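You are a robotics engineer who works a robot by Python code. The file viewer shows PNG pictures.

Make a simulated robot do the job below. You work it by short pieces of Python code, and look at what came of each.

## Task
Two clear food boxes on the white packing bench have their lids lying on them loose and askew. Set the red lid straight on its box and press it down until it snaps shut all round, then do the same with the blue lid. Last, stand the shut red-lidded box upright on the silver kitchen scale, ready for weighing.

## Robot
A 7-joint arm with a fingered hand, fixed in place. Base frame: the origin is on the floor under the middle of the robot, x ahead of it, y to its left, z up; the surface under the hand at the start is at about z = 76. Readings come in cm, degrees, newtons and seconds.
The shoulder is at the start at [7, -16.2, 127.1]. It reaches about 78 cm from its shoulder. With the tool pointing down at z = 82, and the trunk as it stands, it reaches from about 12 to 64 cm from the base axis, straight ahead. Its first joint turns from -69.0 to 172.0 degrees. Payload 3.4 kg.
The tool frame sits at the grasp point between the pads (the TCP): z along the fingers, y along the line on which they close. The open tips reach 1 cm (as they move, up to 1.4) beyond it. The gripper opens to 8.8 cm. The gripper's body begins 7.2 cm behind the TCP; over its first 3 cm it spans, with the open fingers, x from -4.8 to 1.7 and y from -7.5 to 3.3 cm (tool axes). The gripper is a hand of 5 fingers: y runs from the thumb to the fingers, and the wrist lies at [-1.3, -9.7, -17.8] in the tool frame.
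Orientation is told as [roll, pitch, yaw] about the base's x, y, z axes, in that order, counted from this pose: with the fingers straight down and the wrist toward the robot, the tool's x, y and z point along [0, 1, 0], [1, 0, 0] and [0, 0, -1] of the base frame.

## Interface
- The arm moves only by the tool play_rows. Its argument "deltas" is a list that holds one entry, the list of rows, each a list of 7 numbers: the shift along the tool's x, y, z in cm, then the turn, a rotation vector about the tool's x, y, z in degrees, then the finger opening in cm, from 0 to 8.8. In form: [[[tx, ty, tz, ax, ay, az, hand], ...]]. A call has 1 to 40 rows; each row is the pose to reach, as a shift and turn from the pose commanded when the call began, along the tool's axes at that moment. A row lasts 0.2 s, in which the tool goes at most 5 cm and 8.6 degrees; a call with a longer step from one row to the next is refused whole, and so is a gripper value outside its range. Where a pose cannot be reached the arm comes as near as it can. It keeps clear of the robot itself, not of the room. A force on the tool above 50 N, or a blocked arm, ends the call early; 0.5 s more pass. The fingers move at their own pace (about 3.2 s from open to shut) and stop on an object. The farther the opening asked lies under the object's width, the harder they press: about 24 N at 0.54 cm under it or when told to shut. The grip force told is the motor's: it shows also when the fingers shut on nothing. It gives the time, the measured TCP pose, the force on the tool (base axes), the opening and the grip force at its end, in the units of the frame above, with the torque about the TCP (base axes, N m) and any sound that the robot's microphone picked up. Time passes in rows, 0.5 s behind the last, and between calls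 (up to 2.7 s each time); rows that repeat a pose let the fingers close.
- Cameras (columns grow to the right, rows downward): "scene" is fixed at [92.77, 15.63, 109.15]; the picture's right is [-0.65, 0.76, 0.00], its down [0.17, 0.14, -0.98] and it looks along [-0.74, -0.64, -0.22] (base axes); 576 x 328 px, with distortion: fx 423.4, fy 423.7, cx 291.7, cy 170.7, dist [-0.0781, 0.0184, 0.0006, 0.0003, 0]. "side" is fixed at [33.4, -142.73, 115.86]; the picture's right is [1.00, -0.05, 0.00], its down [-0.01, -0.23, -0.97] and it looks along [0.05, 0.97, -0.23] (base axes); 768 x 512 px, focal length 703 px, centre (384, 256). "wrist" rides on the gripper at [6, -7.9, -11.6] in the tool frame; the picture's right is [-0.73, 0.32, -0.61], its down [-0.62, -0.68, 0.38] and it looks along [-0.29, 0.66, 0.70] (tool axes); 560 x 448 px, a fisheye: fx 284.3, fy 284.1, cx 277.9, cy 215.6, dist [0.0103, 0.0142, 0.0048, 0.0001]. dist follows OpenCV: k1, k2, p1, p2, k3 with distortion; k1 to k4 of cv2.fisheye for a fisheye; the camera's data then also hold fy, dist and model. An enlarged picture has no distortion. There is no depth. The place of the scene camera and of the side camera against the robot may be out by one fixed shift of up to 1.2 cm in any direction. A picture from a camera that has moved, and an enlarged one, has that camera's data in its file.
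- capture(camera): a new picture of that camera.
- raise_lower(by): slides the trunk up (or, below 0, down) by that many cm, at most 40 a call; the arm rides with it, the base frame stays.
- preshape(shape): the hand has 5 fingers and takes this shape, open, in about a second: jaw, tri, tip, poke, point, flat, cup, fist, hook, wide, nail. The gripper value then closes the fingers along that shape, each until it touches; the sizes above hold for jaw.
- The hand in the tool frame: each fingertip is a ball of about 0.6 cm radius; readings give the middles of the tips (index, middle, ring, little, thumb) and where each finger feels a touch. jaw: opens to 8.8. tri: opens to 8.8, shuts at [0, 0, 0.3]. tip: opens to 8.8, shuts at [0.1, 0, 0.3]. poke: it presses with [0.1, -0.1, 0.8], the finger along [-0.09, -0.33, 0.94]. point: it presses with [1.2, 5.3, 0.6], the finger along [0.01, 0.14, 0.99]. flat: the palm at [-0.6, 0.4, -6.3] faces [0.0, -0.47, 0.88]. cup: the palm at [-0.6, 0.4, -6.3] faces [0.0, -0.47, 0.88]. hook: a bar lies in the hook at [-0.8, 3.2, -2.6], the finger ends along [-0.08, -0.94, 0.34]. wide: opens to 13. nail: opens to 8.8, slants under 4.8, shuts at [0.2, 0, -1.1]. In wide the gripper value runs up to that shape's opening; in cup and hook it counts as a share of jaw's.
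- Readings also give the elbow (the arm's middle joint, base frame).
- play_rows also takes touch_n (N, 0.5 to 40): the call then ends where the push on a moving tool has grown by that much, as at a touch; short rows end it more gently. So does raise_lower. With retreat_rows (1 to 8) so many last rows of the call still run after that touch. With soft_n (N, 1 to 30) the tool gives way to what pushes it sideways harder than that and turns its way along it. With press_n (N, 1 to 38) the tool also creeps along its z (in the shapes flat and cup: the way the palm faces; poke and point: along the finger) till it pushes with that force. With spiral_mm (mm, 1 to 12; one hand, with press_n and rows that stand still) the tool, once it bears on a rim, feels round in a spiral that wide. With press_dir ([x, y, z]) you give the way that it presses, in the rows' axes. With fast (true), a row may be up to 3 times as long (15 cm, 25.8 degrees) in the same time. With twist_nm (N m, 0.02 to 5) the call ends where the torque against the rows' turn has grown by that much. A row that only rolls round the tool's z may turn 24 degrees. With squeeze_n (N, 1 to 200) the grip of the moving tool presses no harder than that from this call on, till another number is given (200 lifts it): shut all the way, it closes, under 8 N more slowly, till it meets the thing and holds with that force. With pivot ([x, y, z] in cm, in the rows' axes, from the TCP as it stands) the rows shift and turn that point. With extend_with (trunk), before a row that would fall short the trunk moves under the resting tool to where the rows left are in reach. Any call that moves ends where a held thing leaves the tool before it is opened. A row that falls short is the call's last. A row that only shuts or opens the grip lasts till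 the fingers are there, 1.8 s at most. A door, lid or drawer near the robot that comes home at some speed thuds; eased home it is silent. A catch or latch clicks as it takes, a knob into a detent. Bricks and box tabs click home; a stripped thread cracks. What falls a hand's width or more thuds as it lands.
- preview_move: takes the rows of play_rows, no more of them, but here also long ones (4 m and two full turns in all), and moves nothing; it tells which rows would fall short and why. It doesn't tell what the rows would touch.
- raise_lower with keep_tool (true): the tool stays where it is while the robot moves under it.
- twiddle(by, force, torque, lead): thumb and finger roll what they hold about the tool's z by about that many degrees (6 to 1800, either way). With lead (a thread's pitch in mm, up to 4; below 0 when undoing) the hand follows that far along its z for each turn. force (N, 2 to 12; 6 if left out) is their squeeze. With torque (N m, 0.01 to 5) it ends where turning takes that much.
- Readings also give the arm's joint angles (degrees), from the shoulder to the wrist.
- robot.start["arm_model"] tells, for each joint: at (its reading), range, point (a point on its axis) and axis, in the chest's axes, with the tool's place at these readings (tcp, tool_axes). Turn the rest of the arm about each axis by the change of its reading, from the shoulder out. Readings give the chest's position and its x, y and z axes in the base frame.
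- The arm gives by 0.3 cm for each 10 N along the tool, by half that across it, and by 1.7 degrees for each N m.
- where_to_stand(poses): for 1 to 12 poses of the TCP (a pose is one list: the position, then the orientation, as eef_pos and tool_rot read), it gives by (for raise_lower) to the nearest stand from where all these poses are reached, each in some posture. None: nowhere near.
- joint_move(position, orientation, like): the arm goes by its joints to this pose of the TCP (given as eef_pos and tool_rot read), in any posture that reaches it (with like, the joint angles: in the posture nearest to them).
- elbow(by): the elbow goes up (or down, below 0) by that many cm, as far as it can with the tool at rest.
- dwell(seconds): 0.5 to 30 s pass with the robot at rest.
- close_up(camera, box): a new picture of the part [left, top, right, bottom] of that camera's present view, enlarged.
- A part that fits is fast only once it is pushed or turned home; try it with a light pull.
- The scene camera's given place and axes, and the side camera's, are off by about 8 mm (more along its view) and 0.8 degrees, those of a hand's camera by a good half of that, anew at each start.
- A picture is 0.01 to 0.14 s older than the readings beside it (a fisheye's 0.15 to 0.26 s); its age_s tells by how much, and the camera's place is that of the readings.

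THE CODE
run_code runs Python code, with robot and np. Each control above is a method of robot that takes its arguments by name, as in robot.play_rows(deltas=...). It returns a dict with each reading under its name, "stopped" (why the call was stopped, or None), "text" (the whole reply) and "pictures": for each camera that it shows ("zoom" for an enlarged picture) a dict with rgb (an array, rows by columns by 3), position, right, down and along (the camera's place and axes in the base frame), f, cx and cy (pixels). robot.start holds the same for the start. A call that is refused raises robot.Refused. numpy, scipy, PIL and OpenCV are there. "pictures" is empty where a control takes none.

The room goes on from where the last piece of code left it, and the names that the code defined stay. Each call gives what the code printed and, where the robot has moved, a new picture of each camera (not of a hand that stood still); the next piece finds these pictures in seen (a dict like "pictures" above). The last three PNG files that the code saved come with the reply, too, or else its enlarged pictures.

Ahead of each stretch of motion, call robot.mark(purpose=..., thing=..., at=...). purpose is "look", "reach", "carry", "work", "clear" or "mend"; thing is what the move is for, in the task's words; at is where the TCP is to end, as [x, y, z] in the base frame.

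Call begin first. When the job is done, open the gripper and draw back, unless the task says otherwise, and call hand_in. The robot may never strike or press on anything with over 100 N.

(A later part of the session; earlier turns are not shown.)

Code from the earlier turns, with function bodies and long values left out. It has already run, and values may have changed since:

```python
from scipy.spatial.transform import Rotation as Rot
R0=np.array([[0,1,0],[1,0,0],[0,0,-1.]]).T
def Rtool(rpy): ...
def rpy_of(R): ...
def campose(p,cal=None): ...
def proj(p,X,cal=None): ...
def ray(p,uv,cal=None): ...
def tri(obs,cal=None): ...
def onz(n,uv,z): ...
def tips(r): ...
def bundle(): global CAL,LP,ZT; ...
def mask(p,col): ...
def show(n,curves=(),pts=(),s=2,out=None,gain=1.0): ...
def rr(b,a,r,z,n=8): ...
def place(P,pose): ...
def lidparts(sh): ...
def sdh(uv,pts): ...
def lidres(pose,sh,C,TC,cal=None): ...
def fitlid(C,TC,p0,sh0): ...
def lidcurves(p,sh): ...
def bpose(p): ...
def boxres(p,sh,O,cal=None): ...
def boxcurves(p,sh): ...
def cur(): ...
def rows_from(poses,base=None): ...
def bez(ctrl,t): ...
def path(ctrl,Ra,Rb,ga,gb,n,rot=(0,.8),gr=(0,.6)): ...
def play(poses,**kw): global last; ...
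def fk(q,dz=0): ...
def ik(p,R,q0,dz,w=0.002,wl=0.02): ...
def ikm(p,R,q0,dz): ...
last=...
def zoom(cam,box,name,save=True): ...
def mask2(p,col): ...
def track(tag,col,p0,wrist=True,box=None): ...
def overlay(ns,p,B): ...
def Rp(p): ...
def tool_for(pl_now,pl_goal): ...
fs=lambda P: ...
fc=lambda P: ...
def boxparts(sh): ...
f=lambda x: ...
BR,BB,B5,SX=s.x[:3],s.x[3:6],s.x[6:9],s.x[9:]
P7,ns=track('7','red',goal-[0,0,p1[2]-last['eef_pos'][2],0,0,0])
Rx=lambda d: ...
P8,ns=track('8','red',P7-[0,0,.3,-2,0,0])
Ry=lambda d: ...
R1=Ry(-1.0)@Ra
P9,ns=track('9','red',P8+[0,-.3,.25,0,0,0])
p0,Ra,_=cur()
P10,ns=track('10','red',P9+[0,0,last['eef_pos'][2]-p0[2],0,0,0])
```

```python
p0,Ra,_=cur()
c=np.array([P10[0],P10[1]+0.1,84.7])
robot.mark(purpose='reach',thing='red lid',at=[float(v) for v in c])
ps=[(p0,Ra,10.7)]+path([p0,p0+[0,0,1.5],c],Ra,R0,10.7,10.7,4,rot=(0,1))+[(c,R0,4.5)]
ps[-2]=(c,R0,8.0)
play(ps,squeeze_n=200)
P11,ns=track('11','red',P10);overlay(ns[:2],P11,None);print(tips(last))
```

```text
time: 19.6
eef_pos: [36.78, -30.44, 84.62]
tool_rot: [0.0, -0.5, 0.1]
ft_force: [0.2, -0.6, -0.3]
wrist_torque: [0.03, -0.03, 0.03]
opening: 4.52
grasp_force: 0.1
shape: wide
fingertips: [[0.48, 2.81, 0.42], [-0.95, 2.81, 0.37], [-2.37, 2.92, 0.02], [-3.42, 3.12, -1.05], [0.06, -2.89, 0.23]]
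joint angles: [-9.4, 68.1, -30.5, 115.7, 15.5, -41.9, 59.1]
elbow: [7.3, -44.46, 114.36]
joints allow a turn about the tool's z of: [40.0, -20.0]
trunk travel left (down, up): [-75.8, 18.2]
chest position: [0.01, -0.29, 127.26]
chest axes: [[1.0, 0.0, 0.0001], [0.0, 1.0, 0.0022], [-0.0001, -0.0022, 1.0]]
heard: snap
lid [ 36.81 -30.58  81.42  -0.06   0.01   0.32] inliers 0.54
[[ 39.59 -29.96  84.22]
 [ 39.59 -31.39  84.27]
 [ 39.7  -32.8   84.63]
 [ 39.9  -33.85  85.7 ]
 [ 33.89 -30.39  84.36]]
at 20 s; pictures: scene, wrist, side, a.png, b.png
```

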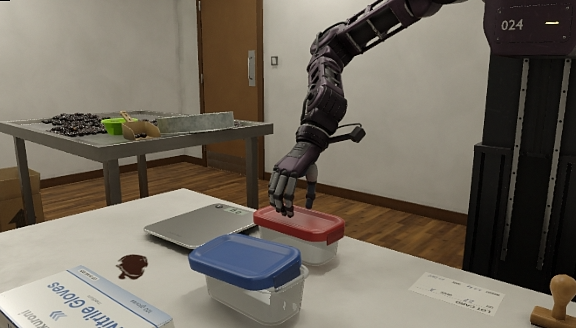

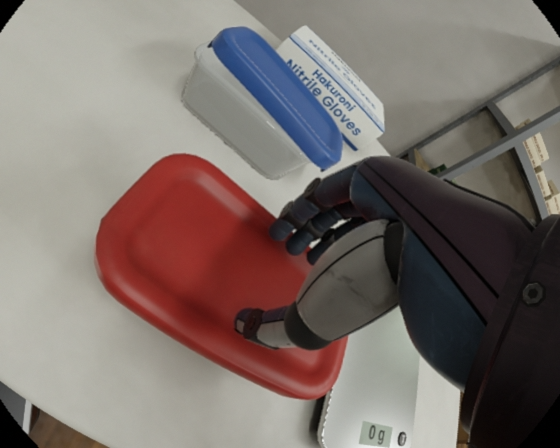

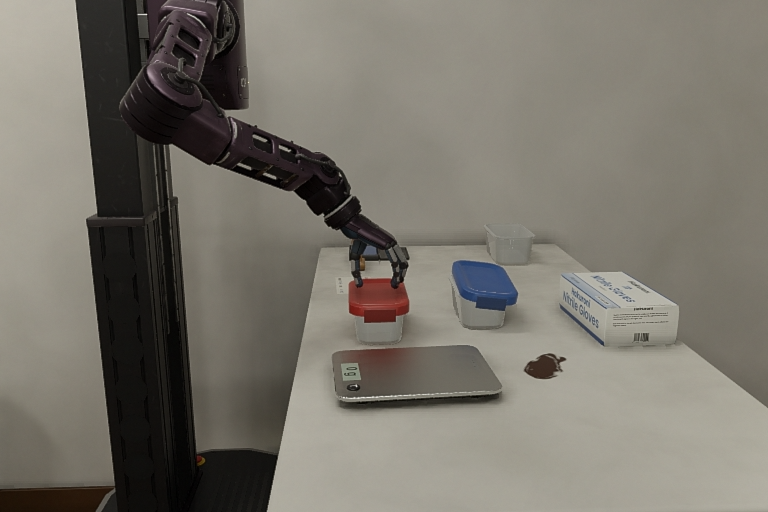

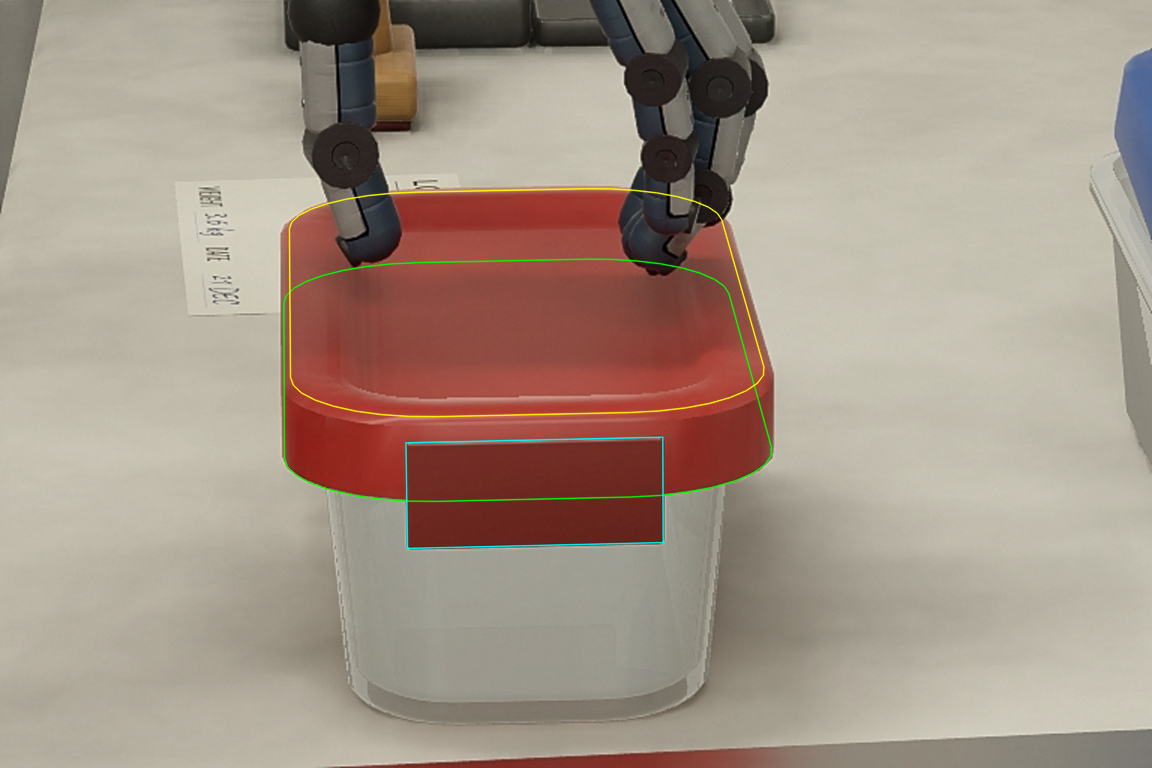

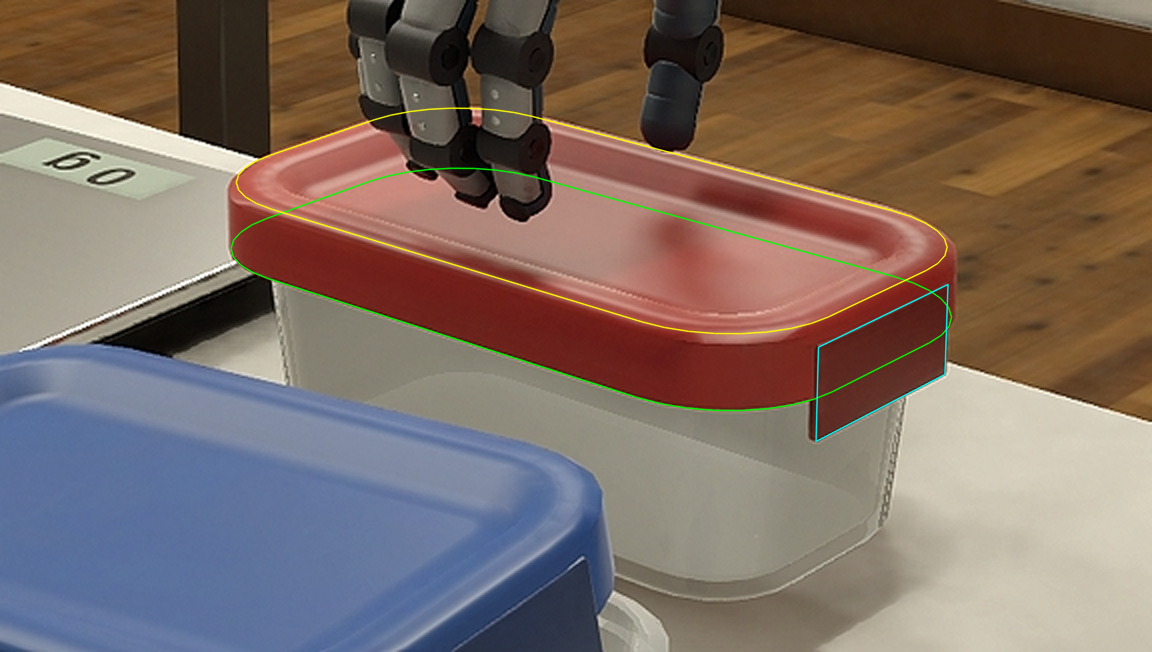

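```python
p0,Ra,_=cur()
c=np.array([P11[0],P11[1]+0.1,83.8])
robot.mark(purpose='work',thing='red lid',at=[float(c[0]),float(c[1]),83.0])
play([(c,R0,4.5)]*10,press_n=30)
P12,ns=track('12','red',P11);overlay(ns[:2],P12,None);print(tips(last))
```

```text
time: 22.1
eef_pos: [36.89, -30.37, 83.47]
tool_rot: [0.1, -0.2, 0.2]
ft_force: [-3.5, -2.5, 30.7]
mean force: [-1.81, -1.36, 27.88]
wrist_torque: [0.0, 0.24, -0.01]
opening: 4.53
grasp_force: 0.1
shape: wide
fingertips: [[0.52, 2.73, 0.25], [-0.92, 2.83, 0.31], [-2.37, 2.92, 0.02], [-3.42, 3.12, -1.05], [-0.01, -3.0, 0.15]]
touch: [[0.84, 2.97, 0.97], [-0.8, 2.79, 0.98], -, -, [0.29, -3.32, 1.03]]
joint angles: [-7.7, 66.1, -31.8, 112.5, 16.4, -40.6, 56.8]
elbow: [7.72, -43.72, 112.98]
joints allow a turn about the tool's z of: [40.0, -30.0]
trunk travel left (down, up): [-75.8, 18.2]
chest position: [-0.41, -0.13, 127.21]
chest axes: [[1.0, -0.0001, 0.0035], [0.0001, 1.0, 0.0003], [-0.0035, -0.0003, 1.0]]
lid [ 36.84 -30.55  81.4   -0.08  -0.01   0.4 ] inliers 0.56
[[ 39.62 -29.84  83.23]
 [ 39.72 -31.28  83.17]
 [ 39.82 -32.73  83.46]
 [ 40.02 -33.78  84.52]
 [ 33.89 -30.39  83.31]]
at 22 s; pictures: scene, wrist, side, a.png, b.png
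```

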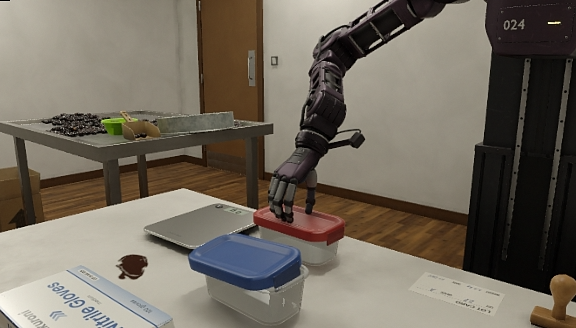

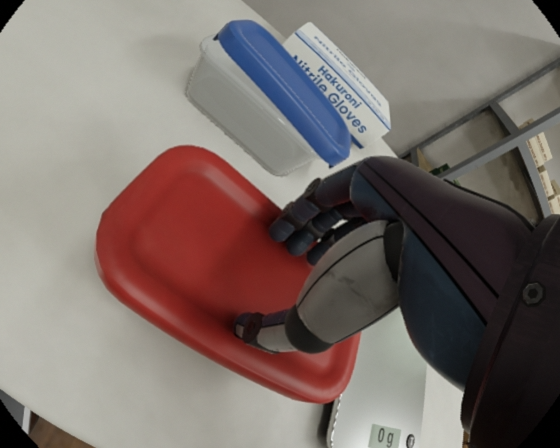

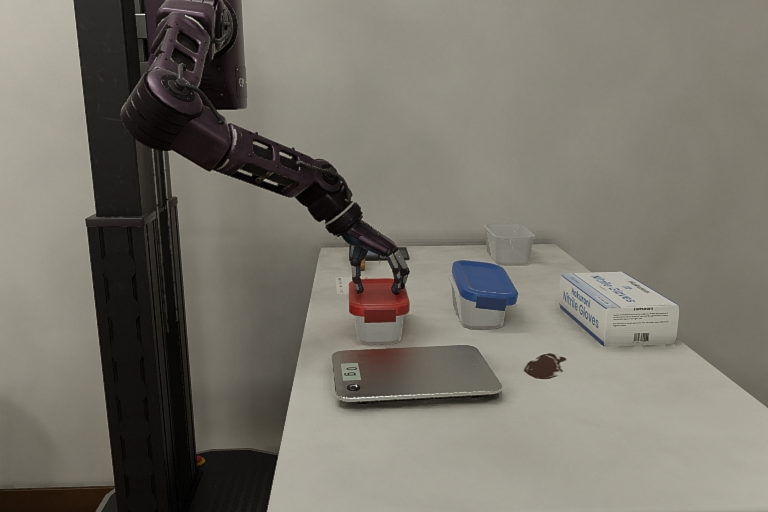

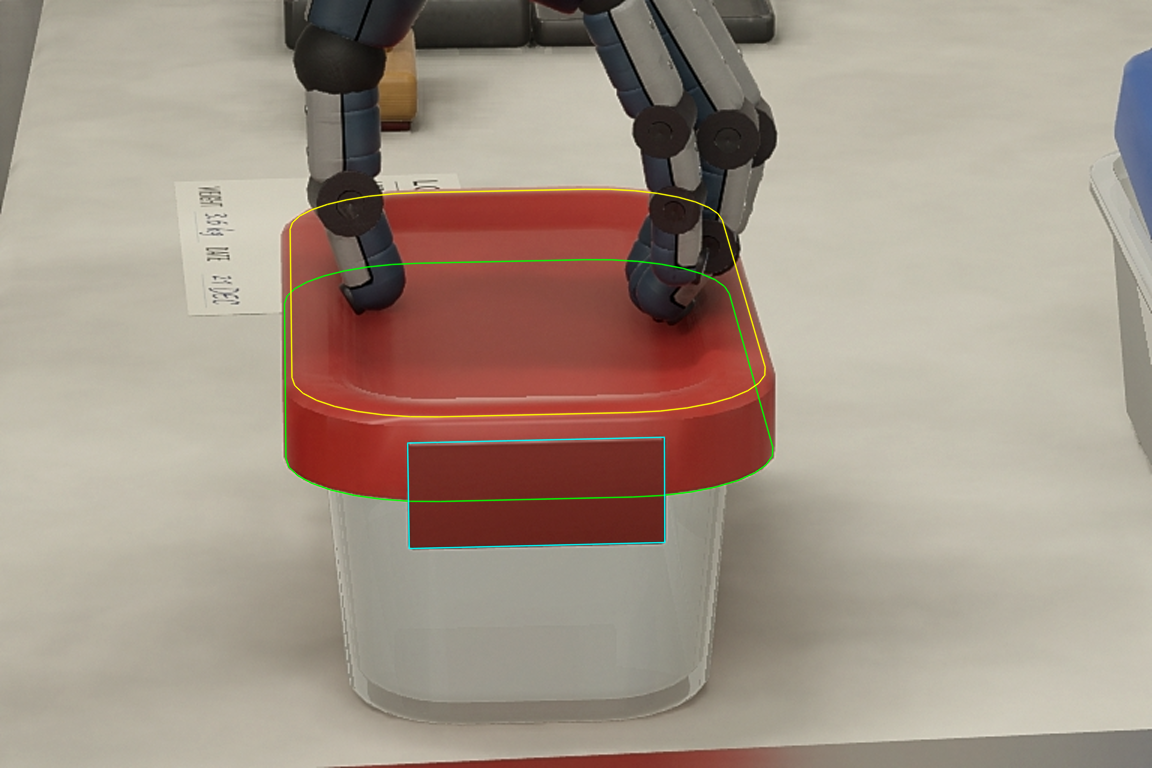

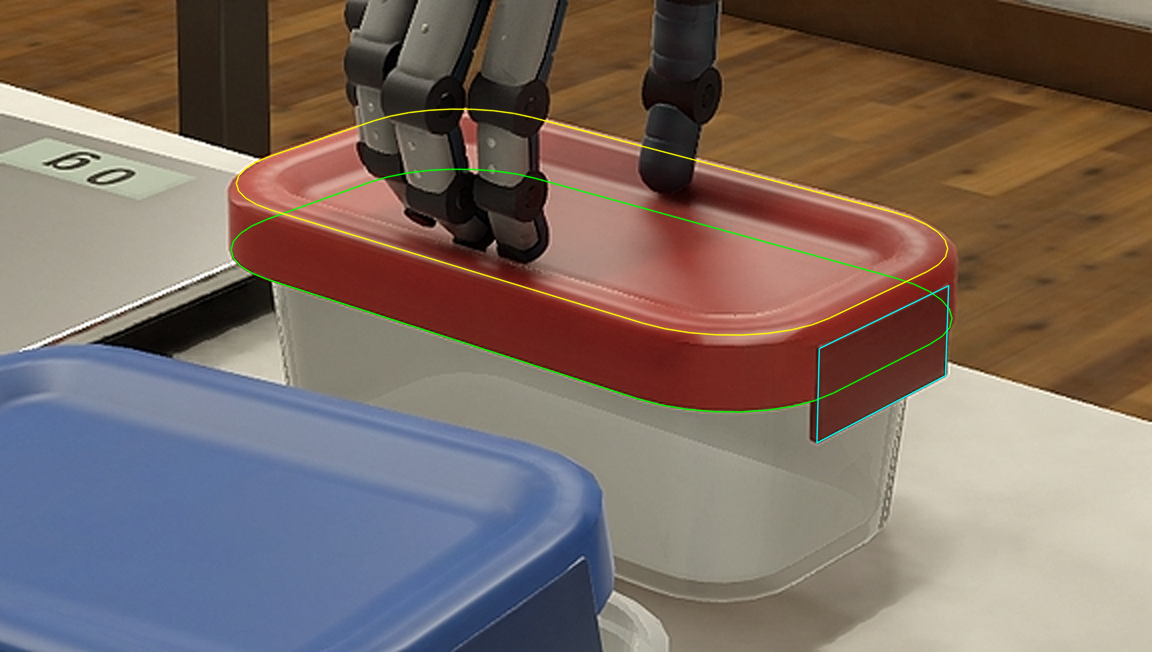

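```python
def hop(xy,g=4.5,n=5):
    global last
    p0,Ra,_=cur();f=last['ft_force'][2]
    b=p0-[0,0,0.03*f]
    e=np.array([xy[0],xy[1],83.9])
    ps=[(p0+[0,0,.3],Ra,g)]+path([p0+[0,0,.3],p0+[0,0,1.8],e+[0,0,1.4],e],Ra,R0,g,g,n)
    last=robot.play_rows(deltas=[rows_from(ps,(b,Ra,g))]);print('hop',last['eef_pos'],last['ft_force'],last.get('heard'),last['stopped'])
def press(F,n=6,g=4.5):
    global last
    last=robot.play_rows(deltas=[[[0,0,0,0,0,0,g]]*n],press_n=F);print('press',last['time'],last['eef_pos'],last['ft_force'],last['wrist_torque'],'heard',last.get('heard'),last['stopped'])
robot.mark(purpose='work',thing='red lid',at=[36.85,-35.6,83.4])
hop([36.87,-35.6]);press(33)
P13,ns=track('13','red',P12);overlay(ns[:2],P13,None);print(last['text'])
```

```text
hop [36.78, -35.68, 83.69] [0.6, 0.1, 1.7] None None
press 25.5 [37.06, -35.74, 83.54] [-3.1, -0.1, 34.5] [-0.05, 0.0, 0.04] heard None None
lid [ 37.12 -30.75  81.4    0.23  -0.06  -0.11] inliers 0.55
time: 25.5
eef_pos: [37.06, -35.74, 83.54]
tool_rot: [-0.6, -0.2, -0.2]
ft_force: [-3.1, -0.1, 34.5]
mean force: [-1.21, -0.07, 25.79]
wrist_torque: [-0.05, 0.0, 0.04]
opening: 4.4
grasp_force: 0.0
shape: wide
fingertips: [[0.52, 2.73, 0.25], [-0.89, 2.74, 0.37], [-2.31, 2.83, 0.02], [-3.42, 3.12, -1.05], [-0.05, -2.94, 0.2]]
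touch: [[0.78, 3.03, 0.95], [-1.1, 3.08, 0.69], [-2.57, 2.95, 0.55], -, [0.13, -3.42, 0.97]]
joint angles: [-9.7, 71.8, -30.7, 105.8, 21.2, -30.7, 55.4]
elbow: [7.57, -45.34, 115.63]
joints allow a turn about the tool's z of: [50.0, -20.0]
trunk travel left (down, up): [-75.8, 18.2]
chest position: [-0.54, 0.12, 127.19]
chest axes: [[1.0, 0.0, 0.0038], [0.0, 1.0, -0.0007], [-0.0038, 0.0007, 1.0]]
at 26 s; pictures: scene, wrist, side, a.png, b.png
```

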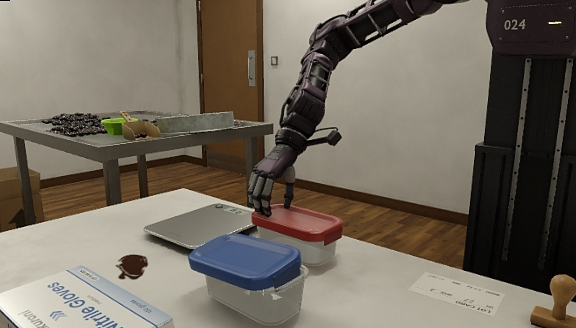

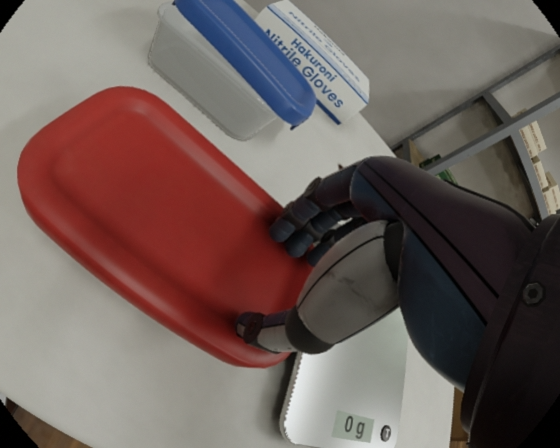

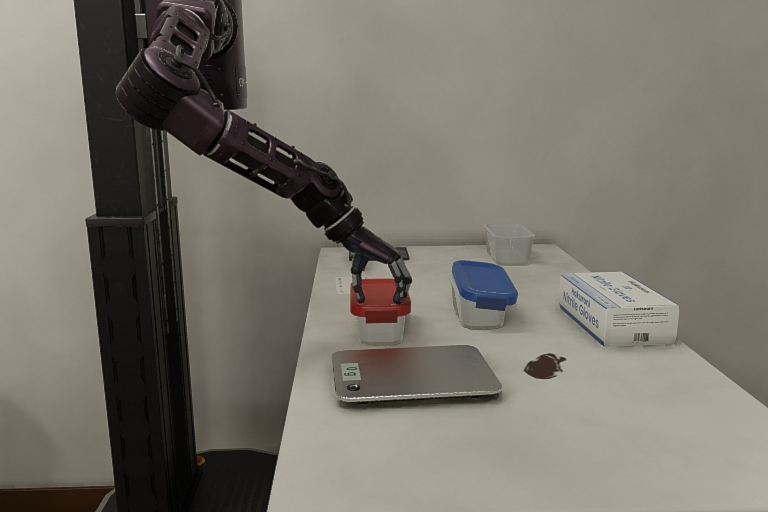

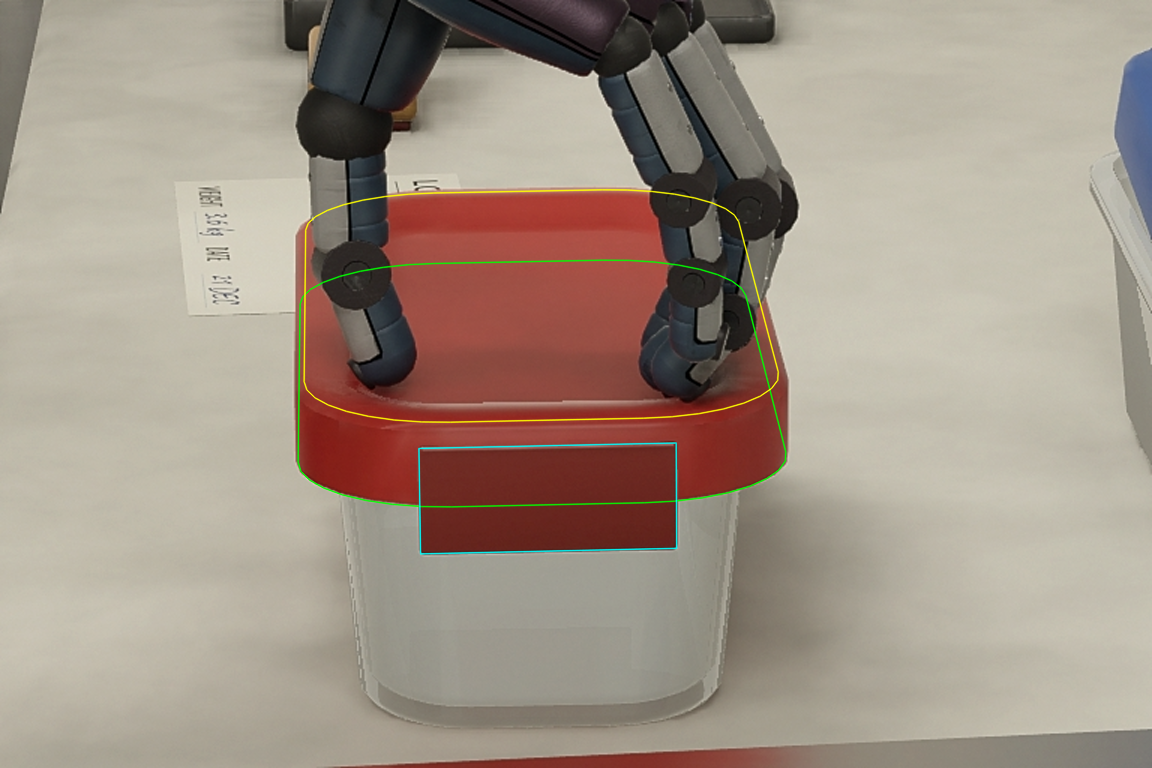

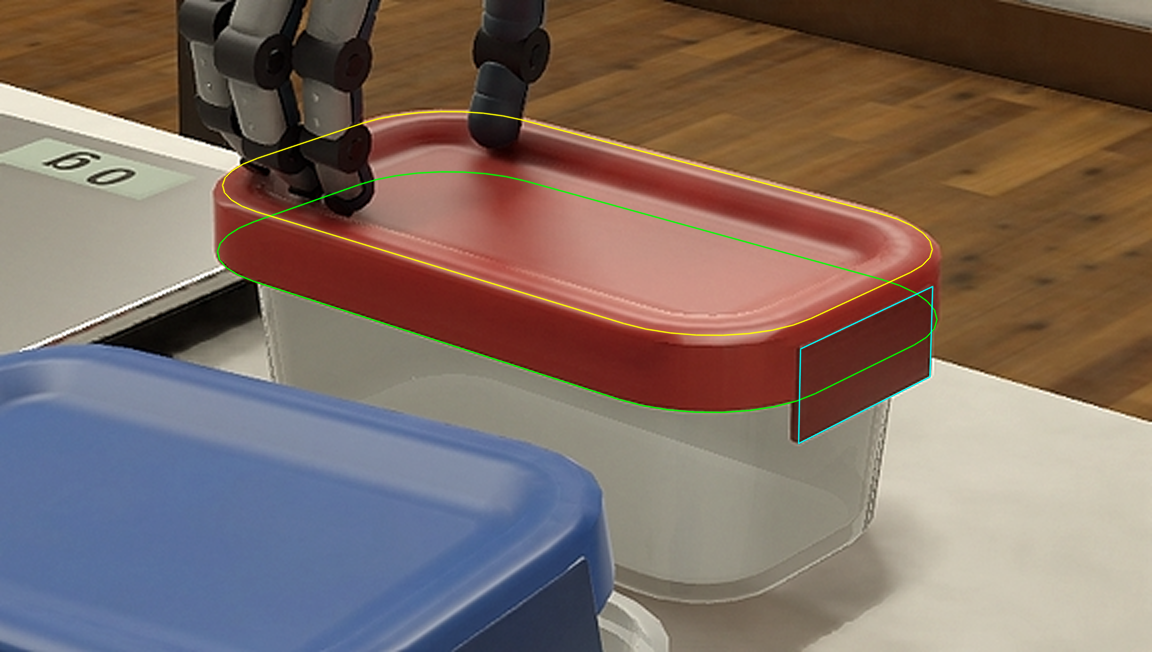

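```python
def hop(xy,g=4.5,n=5):
    global last
    p0,Ra,_=cur();f=last['ft_force'][2]
    b=p0-[0,0,0.037*f]
    e=np.array([xy[0],xy[1],83.85])
    ps=[(p0+[0,0,.3],Ra,g)]+path([p0+[0,0,.3],p0+[0,0,2],e+[0,0,1.6],e],Ra,R0,g,g,n)
    last=robot.play_rows(deltas=[rows_from(ps,(b,Ra,g))]);print('hop',last['eef_pos'],last['ft_force'],last.get('heard'),last['stopped'])
robot.mark(purpose='work',thing='red lid',at=[37.05,-25.7,83.4])
hop([37.05,-25.7],n=6);press(33)
P14,ns=track('14','red',P13);overlay(ns[:2],P14,None);print(last['text'])
```

```text
hop [36.81, -25.94, 83.93] [-0.7, -0.2, 4.7] None None
press 29.0 [36.73, -25.88, 83.56] [-0.9, -1.3, 34.2] [0.02, 1.1, 0.06] heard None None
lid [ 37.11 -30.74  81.56  -1.16  -1.65  -0.35] inliers 0.62
time: 29.0
eef_pos: [36.73, -25.88, 83.56]
tool_rot: [0.6, 1.3, 0.2]
ft_force: [-0.9, -1.3, 34.2]
mean force: [0.08, -1.32, 26.49]
wrist_torque: [0.02, 1.1, 0.06]
opening: 4.64
grasp_force: 0.1
shape: wide
fingertips: [[0.52, 2.73, 0.25], [-0.86, 2.88, 0.3], [-2.34, 2.93, 0.03], [-3.42, 3.12, -1.05], [-0.04, -3.15, 0.19]]
touch: [-, [-1.16, 2.77, 0.84], -, -, [0.2, -3.5, 0.87]]
joint angles: [-4.9, 59.8, -33.0, 117.2, 15.2, -50.7, 54.9]
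elbow: [7.78, -42.09, 110.3]
joints allow a turn about the tool's z of: [40.0, -30.0]
trunk travel left (down, up): [-75.8, 18.2]
chest position: [-0.38, -0.08, 127.08]
chest axes: [[1.0, -0.0001, 0.0031], [0.0001, 1.0, 0.0002], [-0.0031, -0.0002, 1.0]]
at 29 s; pictures: scene, wrist, side, a.png, b.png
```

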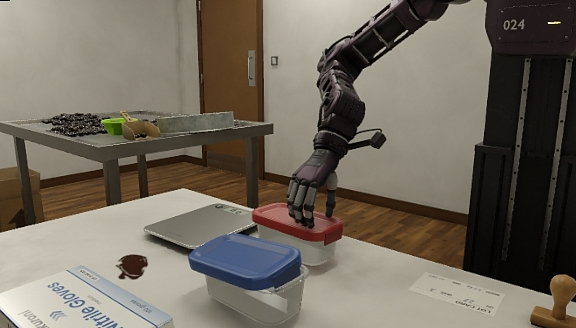

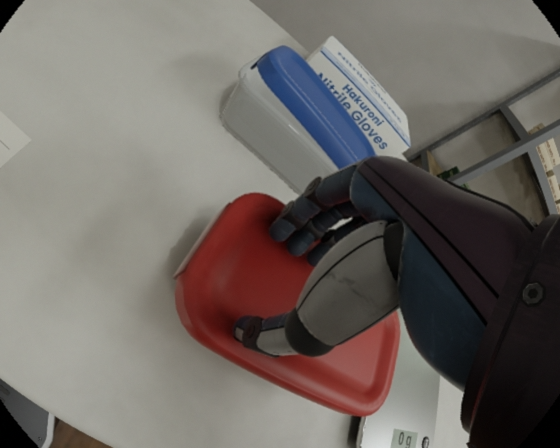

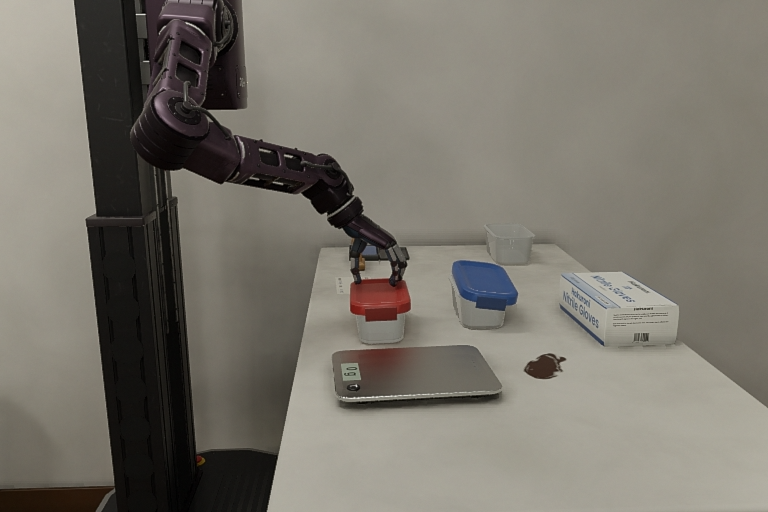

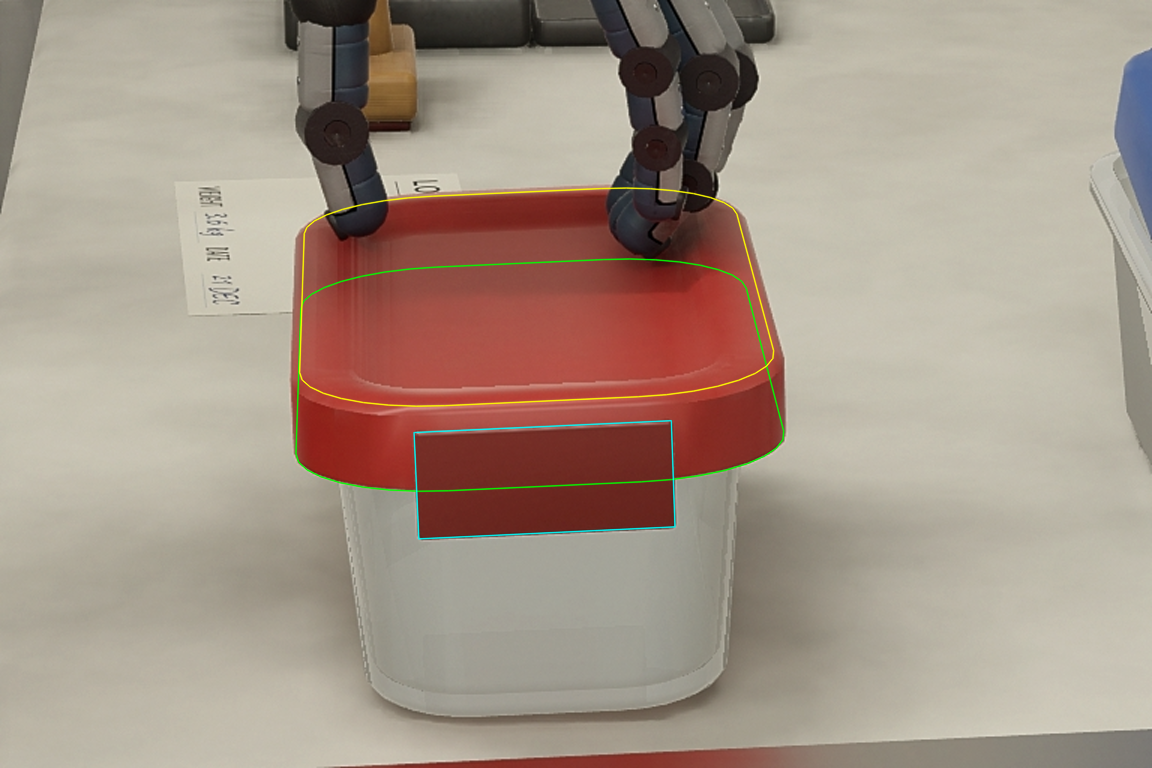

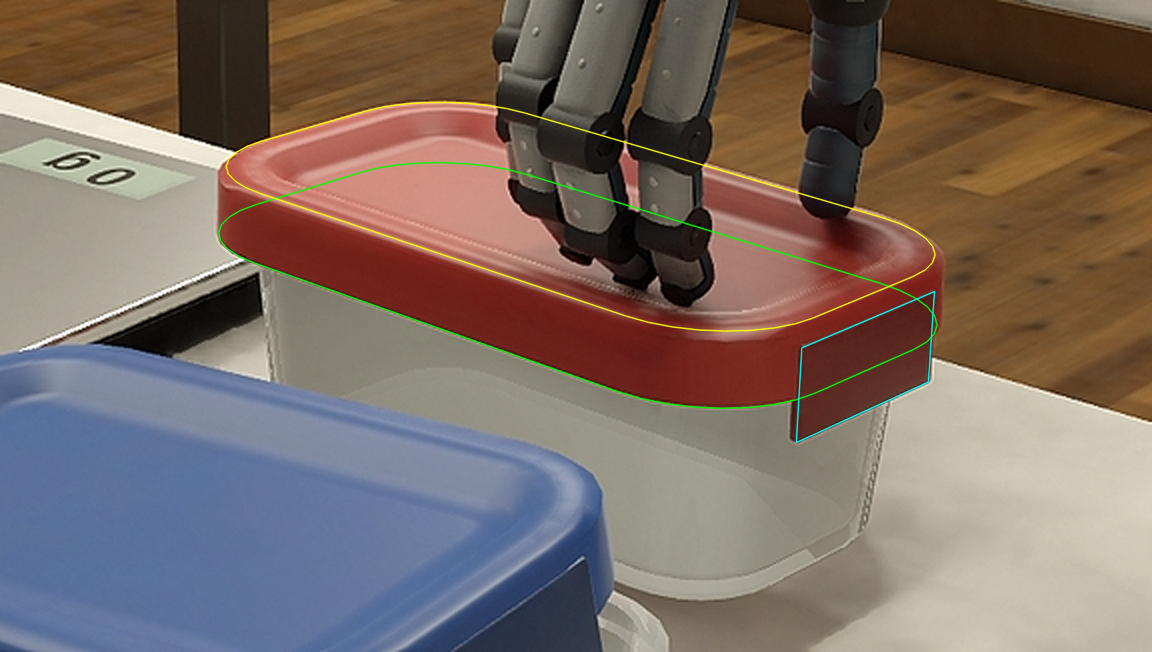

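```python
p0,Ra,_=cur();b=p0-[0,0,0.037*34]
c=np.array([37.1,-30.4,84.9])
robot.mark(purpose='reach',thing='red lid',at=[37.2,-30.4,81.9])
Rb=Ry(-1.5)@Ra
ps=[(p0-[0,0,.6],Rb,4.5),(p0+[0,0,.1],Rb,4.5),(p0+[0,0,.9],Rb,4.5)]+path([p0+[0,0,.9],p0+[0,0,1.7],c+[0,0,.4],c],Rb,R0,4.5,11,11,gr=(0,1))
last=robot.play_rows(deltas=[rows_from(ps,(b,Rb,4.5))]);print(last['text'])
P15,ns=track('15','red',P13);overlay(ns[:2],P15,None)
```

```text
time: 32.3
eef_pos: [37.23, -30.5, 84.86]
tool_rot: [0.2, 0.7, 0.0]
ft_force: [0.0, -0.5, -0.4]
wrist_torque: [-0.01, 0.04, -0.03]
opening: 10.86
grasp_force: 0.0
shape: wide
fingertips: [[0.43, 6.07, -0.39], [-1.0, 6.02, -0.32], [-2.18, 6.24, -0.78], [-3.56, 5.67, -2.27], [-0.25, -6.12, -0.53]]
joint angles: [-8.4, 67.7, -29.4, 115.5, 19.5, -43.2, 55.7]
elbow: [7.51, -44.22, 114.04]
joints allow a turn about the tool's z of: [40.0, -20.0]
trunk travel left (down, up): [-75.8, 18.2]
chest position: [-0.04, -0.23, 127.17]
chest axes: [[1.0, 0.0, 0.0001], [0.0, 1.0, 0.0023], [-0.0001, -0.0023, 1.0]]
lid [ 37.3  -30.65  81.42  -0.06  -0.    -2.44] inliers 0.67
at 32 s; pictures: scene, wrist, side, a.png, b.png
```

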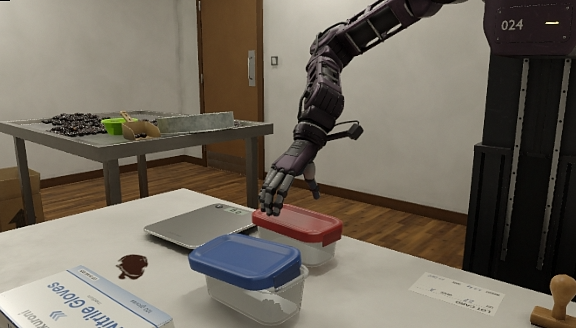

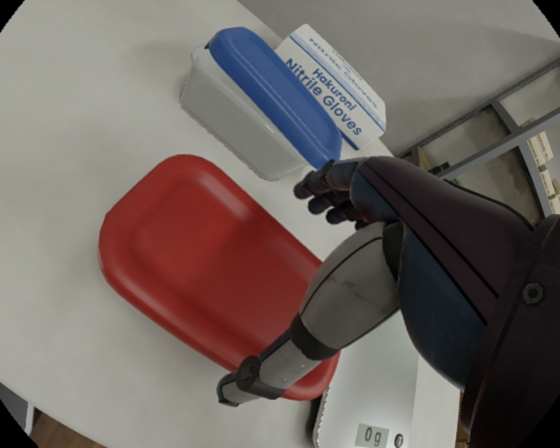

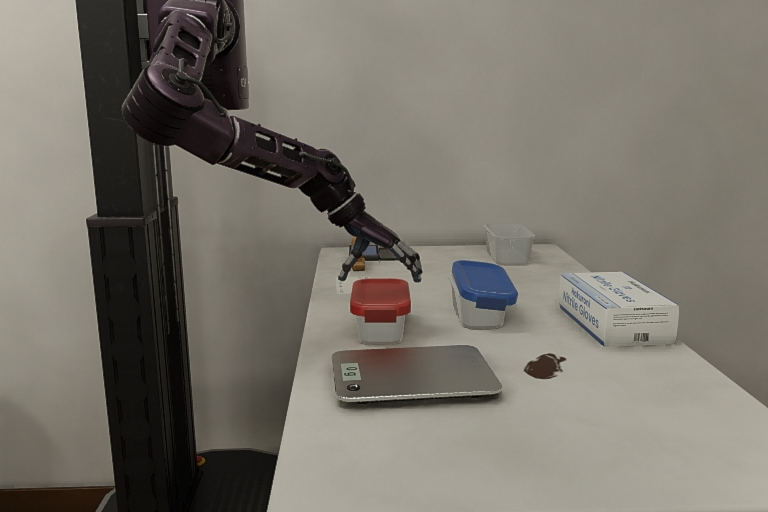

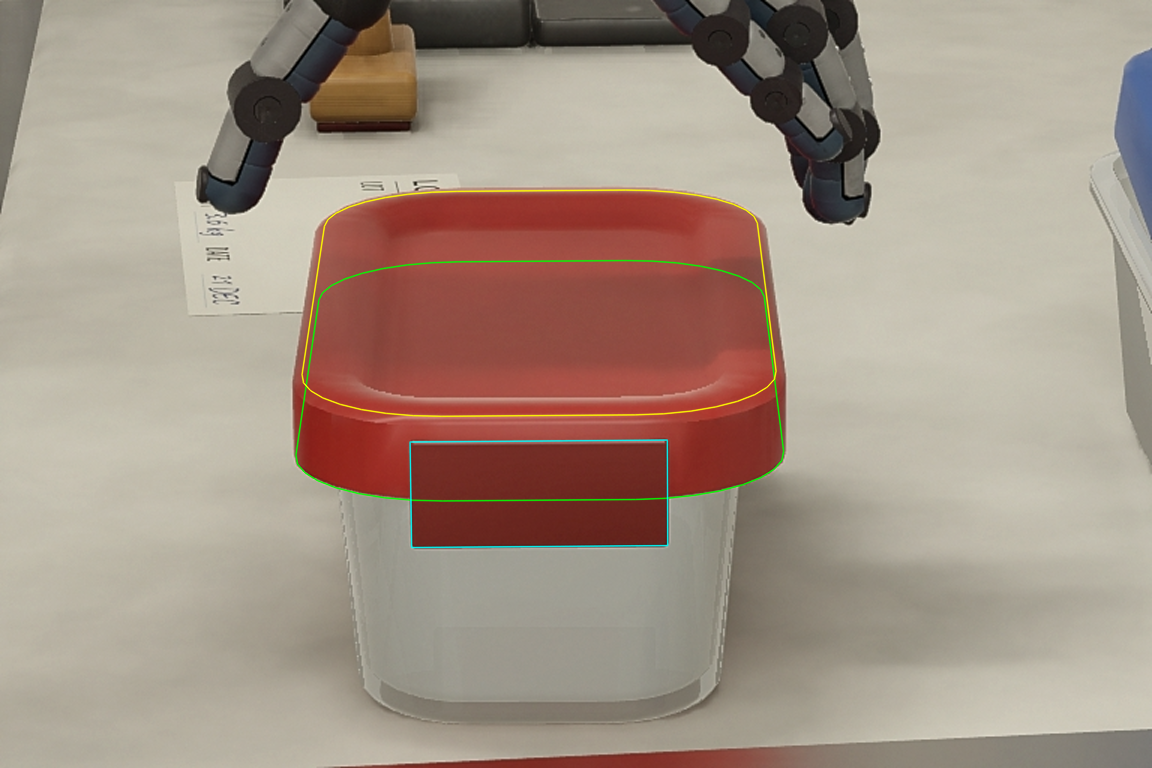

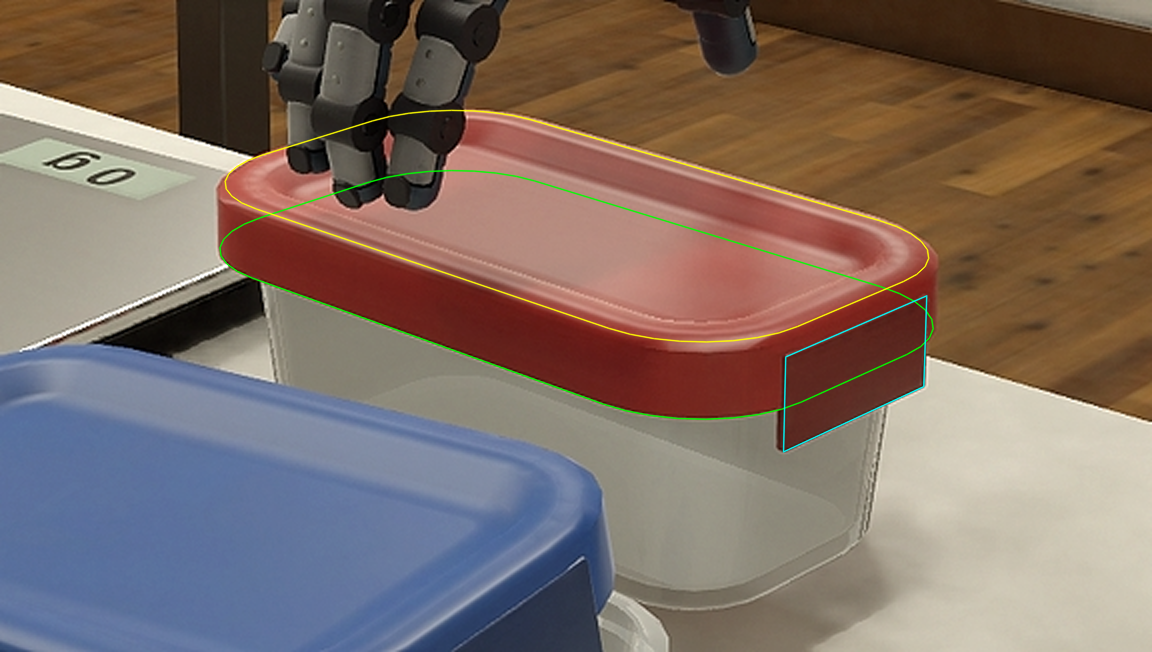

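```python
p0,Ra,_=cur()
R1=Rtool([0,0,P15[5]]);p1=place(np.array([[0.22,0.25,0.62]]),P15)[0]
ps=path([p0,p1],Ra,R1,11,11,4)+[(p1,R1,8.6)]*2
play(ps,squeeze_n=10)
robot.mark(purpose='work',thing='red lid',at=[float(p1[0]),float(p1[1]),float(p1[2]+1)])
last=robot.play_rows(deltas=[[[0,0,-d,0,0,0,8.6] for d in (.25,.65,1.0)]]);print(last['text'])
P16,ns=track('16','red',P15+[0,0,.9,0,0,0]);overlay(ns[:2],P16,[P15[0],P15[1],P15[5]])
```

```text
time: 34.8
eef_pos: [37.31, -30.39, 82.2]
tool_rot: [-0.4, 0.0, -2.4]
ft_force: [0.3, 0.0, 2.2]
mean force: [-0.47, 0.07, 2.01]
wrist_torque: [0.0, 0.01, 0.02]
opening: 9.55
grasp_force: 10.1
shape: wide
fingertips: [[0.47, 5.41, 0.01], [-1.04, 5.26, 0.22], [-2.28, 5.37, -0.15], [-3.59, 4.69, -1.64], [-0.01, -5.32, -0.1]]
touch: [[0.57, 4.88, -0.67], [-0.89, 4.85, 0.25], [-2.26, 4.94, -0.22], -, [0.13, -4.9, -0.62]]
joint angles: [-8.7, 62.1, -29.7, 111.1, 14.2, -43.2, 56.4]
elbow: [7.34, -42.65, 111.39]
joints allow a turn about the tool's z of: [40.0, -30.0]
trunk travel left (down, up): [-75.8, 18.2]
chest position: [-0.07, -0.2, 127.17]
chest axes: [[1.0, 0.0, 0.0003], [0.0, 1.0, 0.002], [-0.0003, -0.002, 1.0]]
time: 35.8
eef_pos: [37.55, -30.38, 82.99]
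tool_rot: [-0.4, 0.0, -2.4]
ft_force: [0.6, 0.7, -0.8]
wrist_torque: [0.02, -0.01, 0.04]
opening: 9.39
grasp_force: 10.3
shape: wide
fingertips: [[0.47, 5.41, 0.01], [-0.97, 5.24, 0.19], [-2.28, 5.37, -0.15], [-3.59, 4.69, -1.64], [0.01, -5.41, 0.0]]
touch: [[0.65, 4.8, -0.6], [-0.88, 4.93, 0.24], [-2.28, 4.97, -0.3], -, [-0.06, -4.97, -0.52]]
joint angles: [-8.6, 63.0, -29.3, 112.6, 15.1, -44.3, 56.6]
elbow: [7.05, -42.81, 111.69]
joints allow a turn about the tool's z of: [40.0, -30.0]
trunk travel left (down, up): [-75.8, 18.2]
chest position: [-0.03, -0.22, 127.16]
chest axes: [[1.0, 0.0, 0.0], [0.0, 1.0, 0.0022], [0.0, -0.0022, 1.0]]
lid [ 37.34 -30.59  82.13  -0.69  -0.47  -2.8 ] inliers 0.53
at 36 s; pictures: scene, wrist, side, a.png, b.png
```

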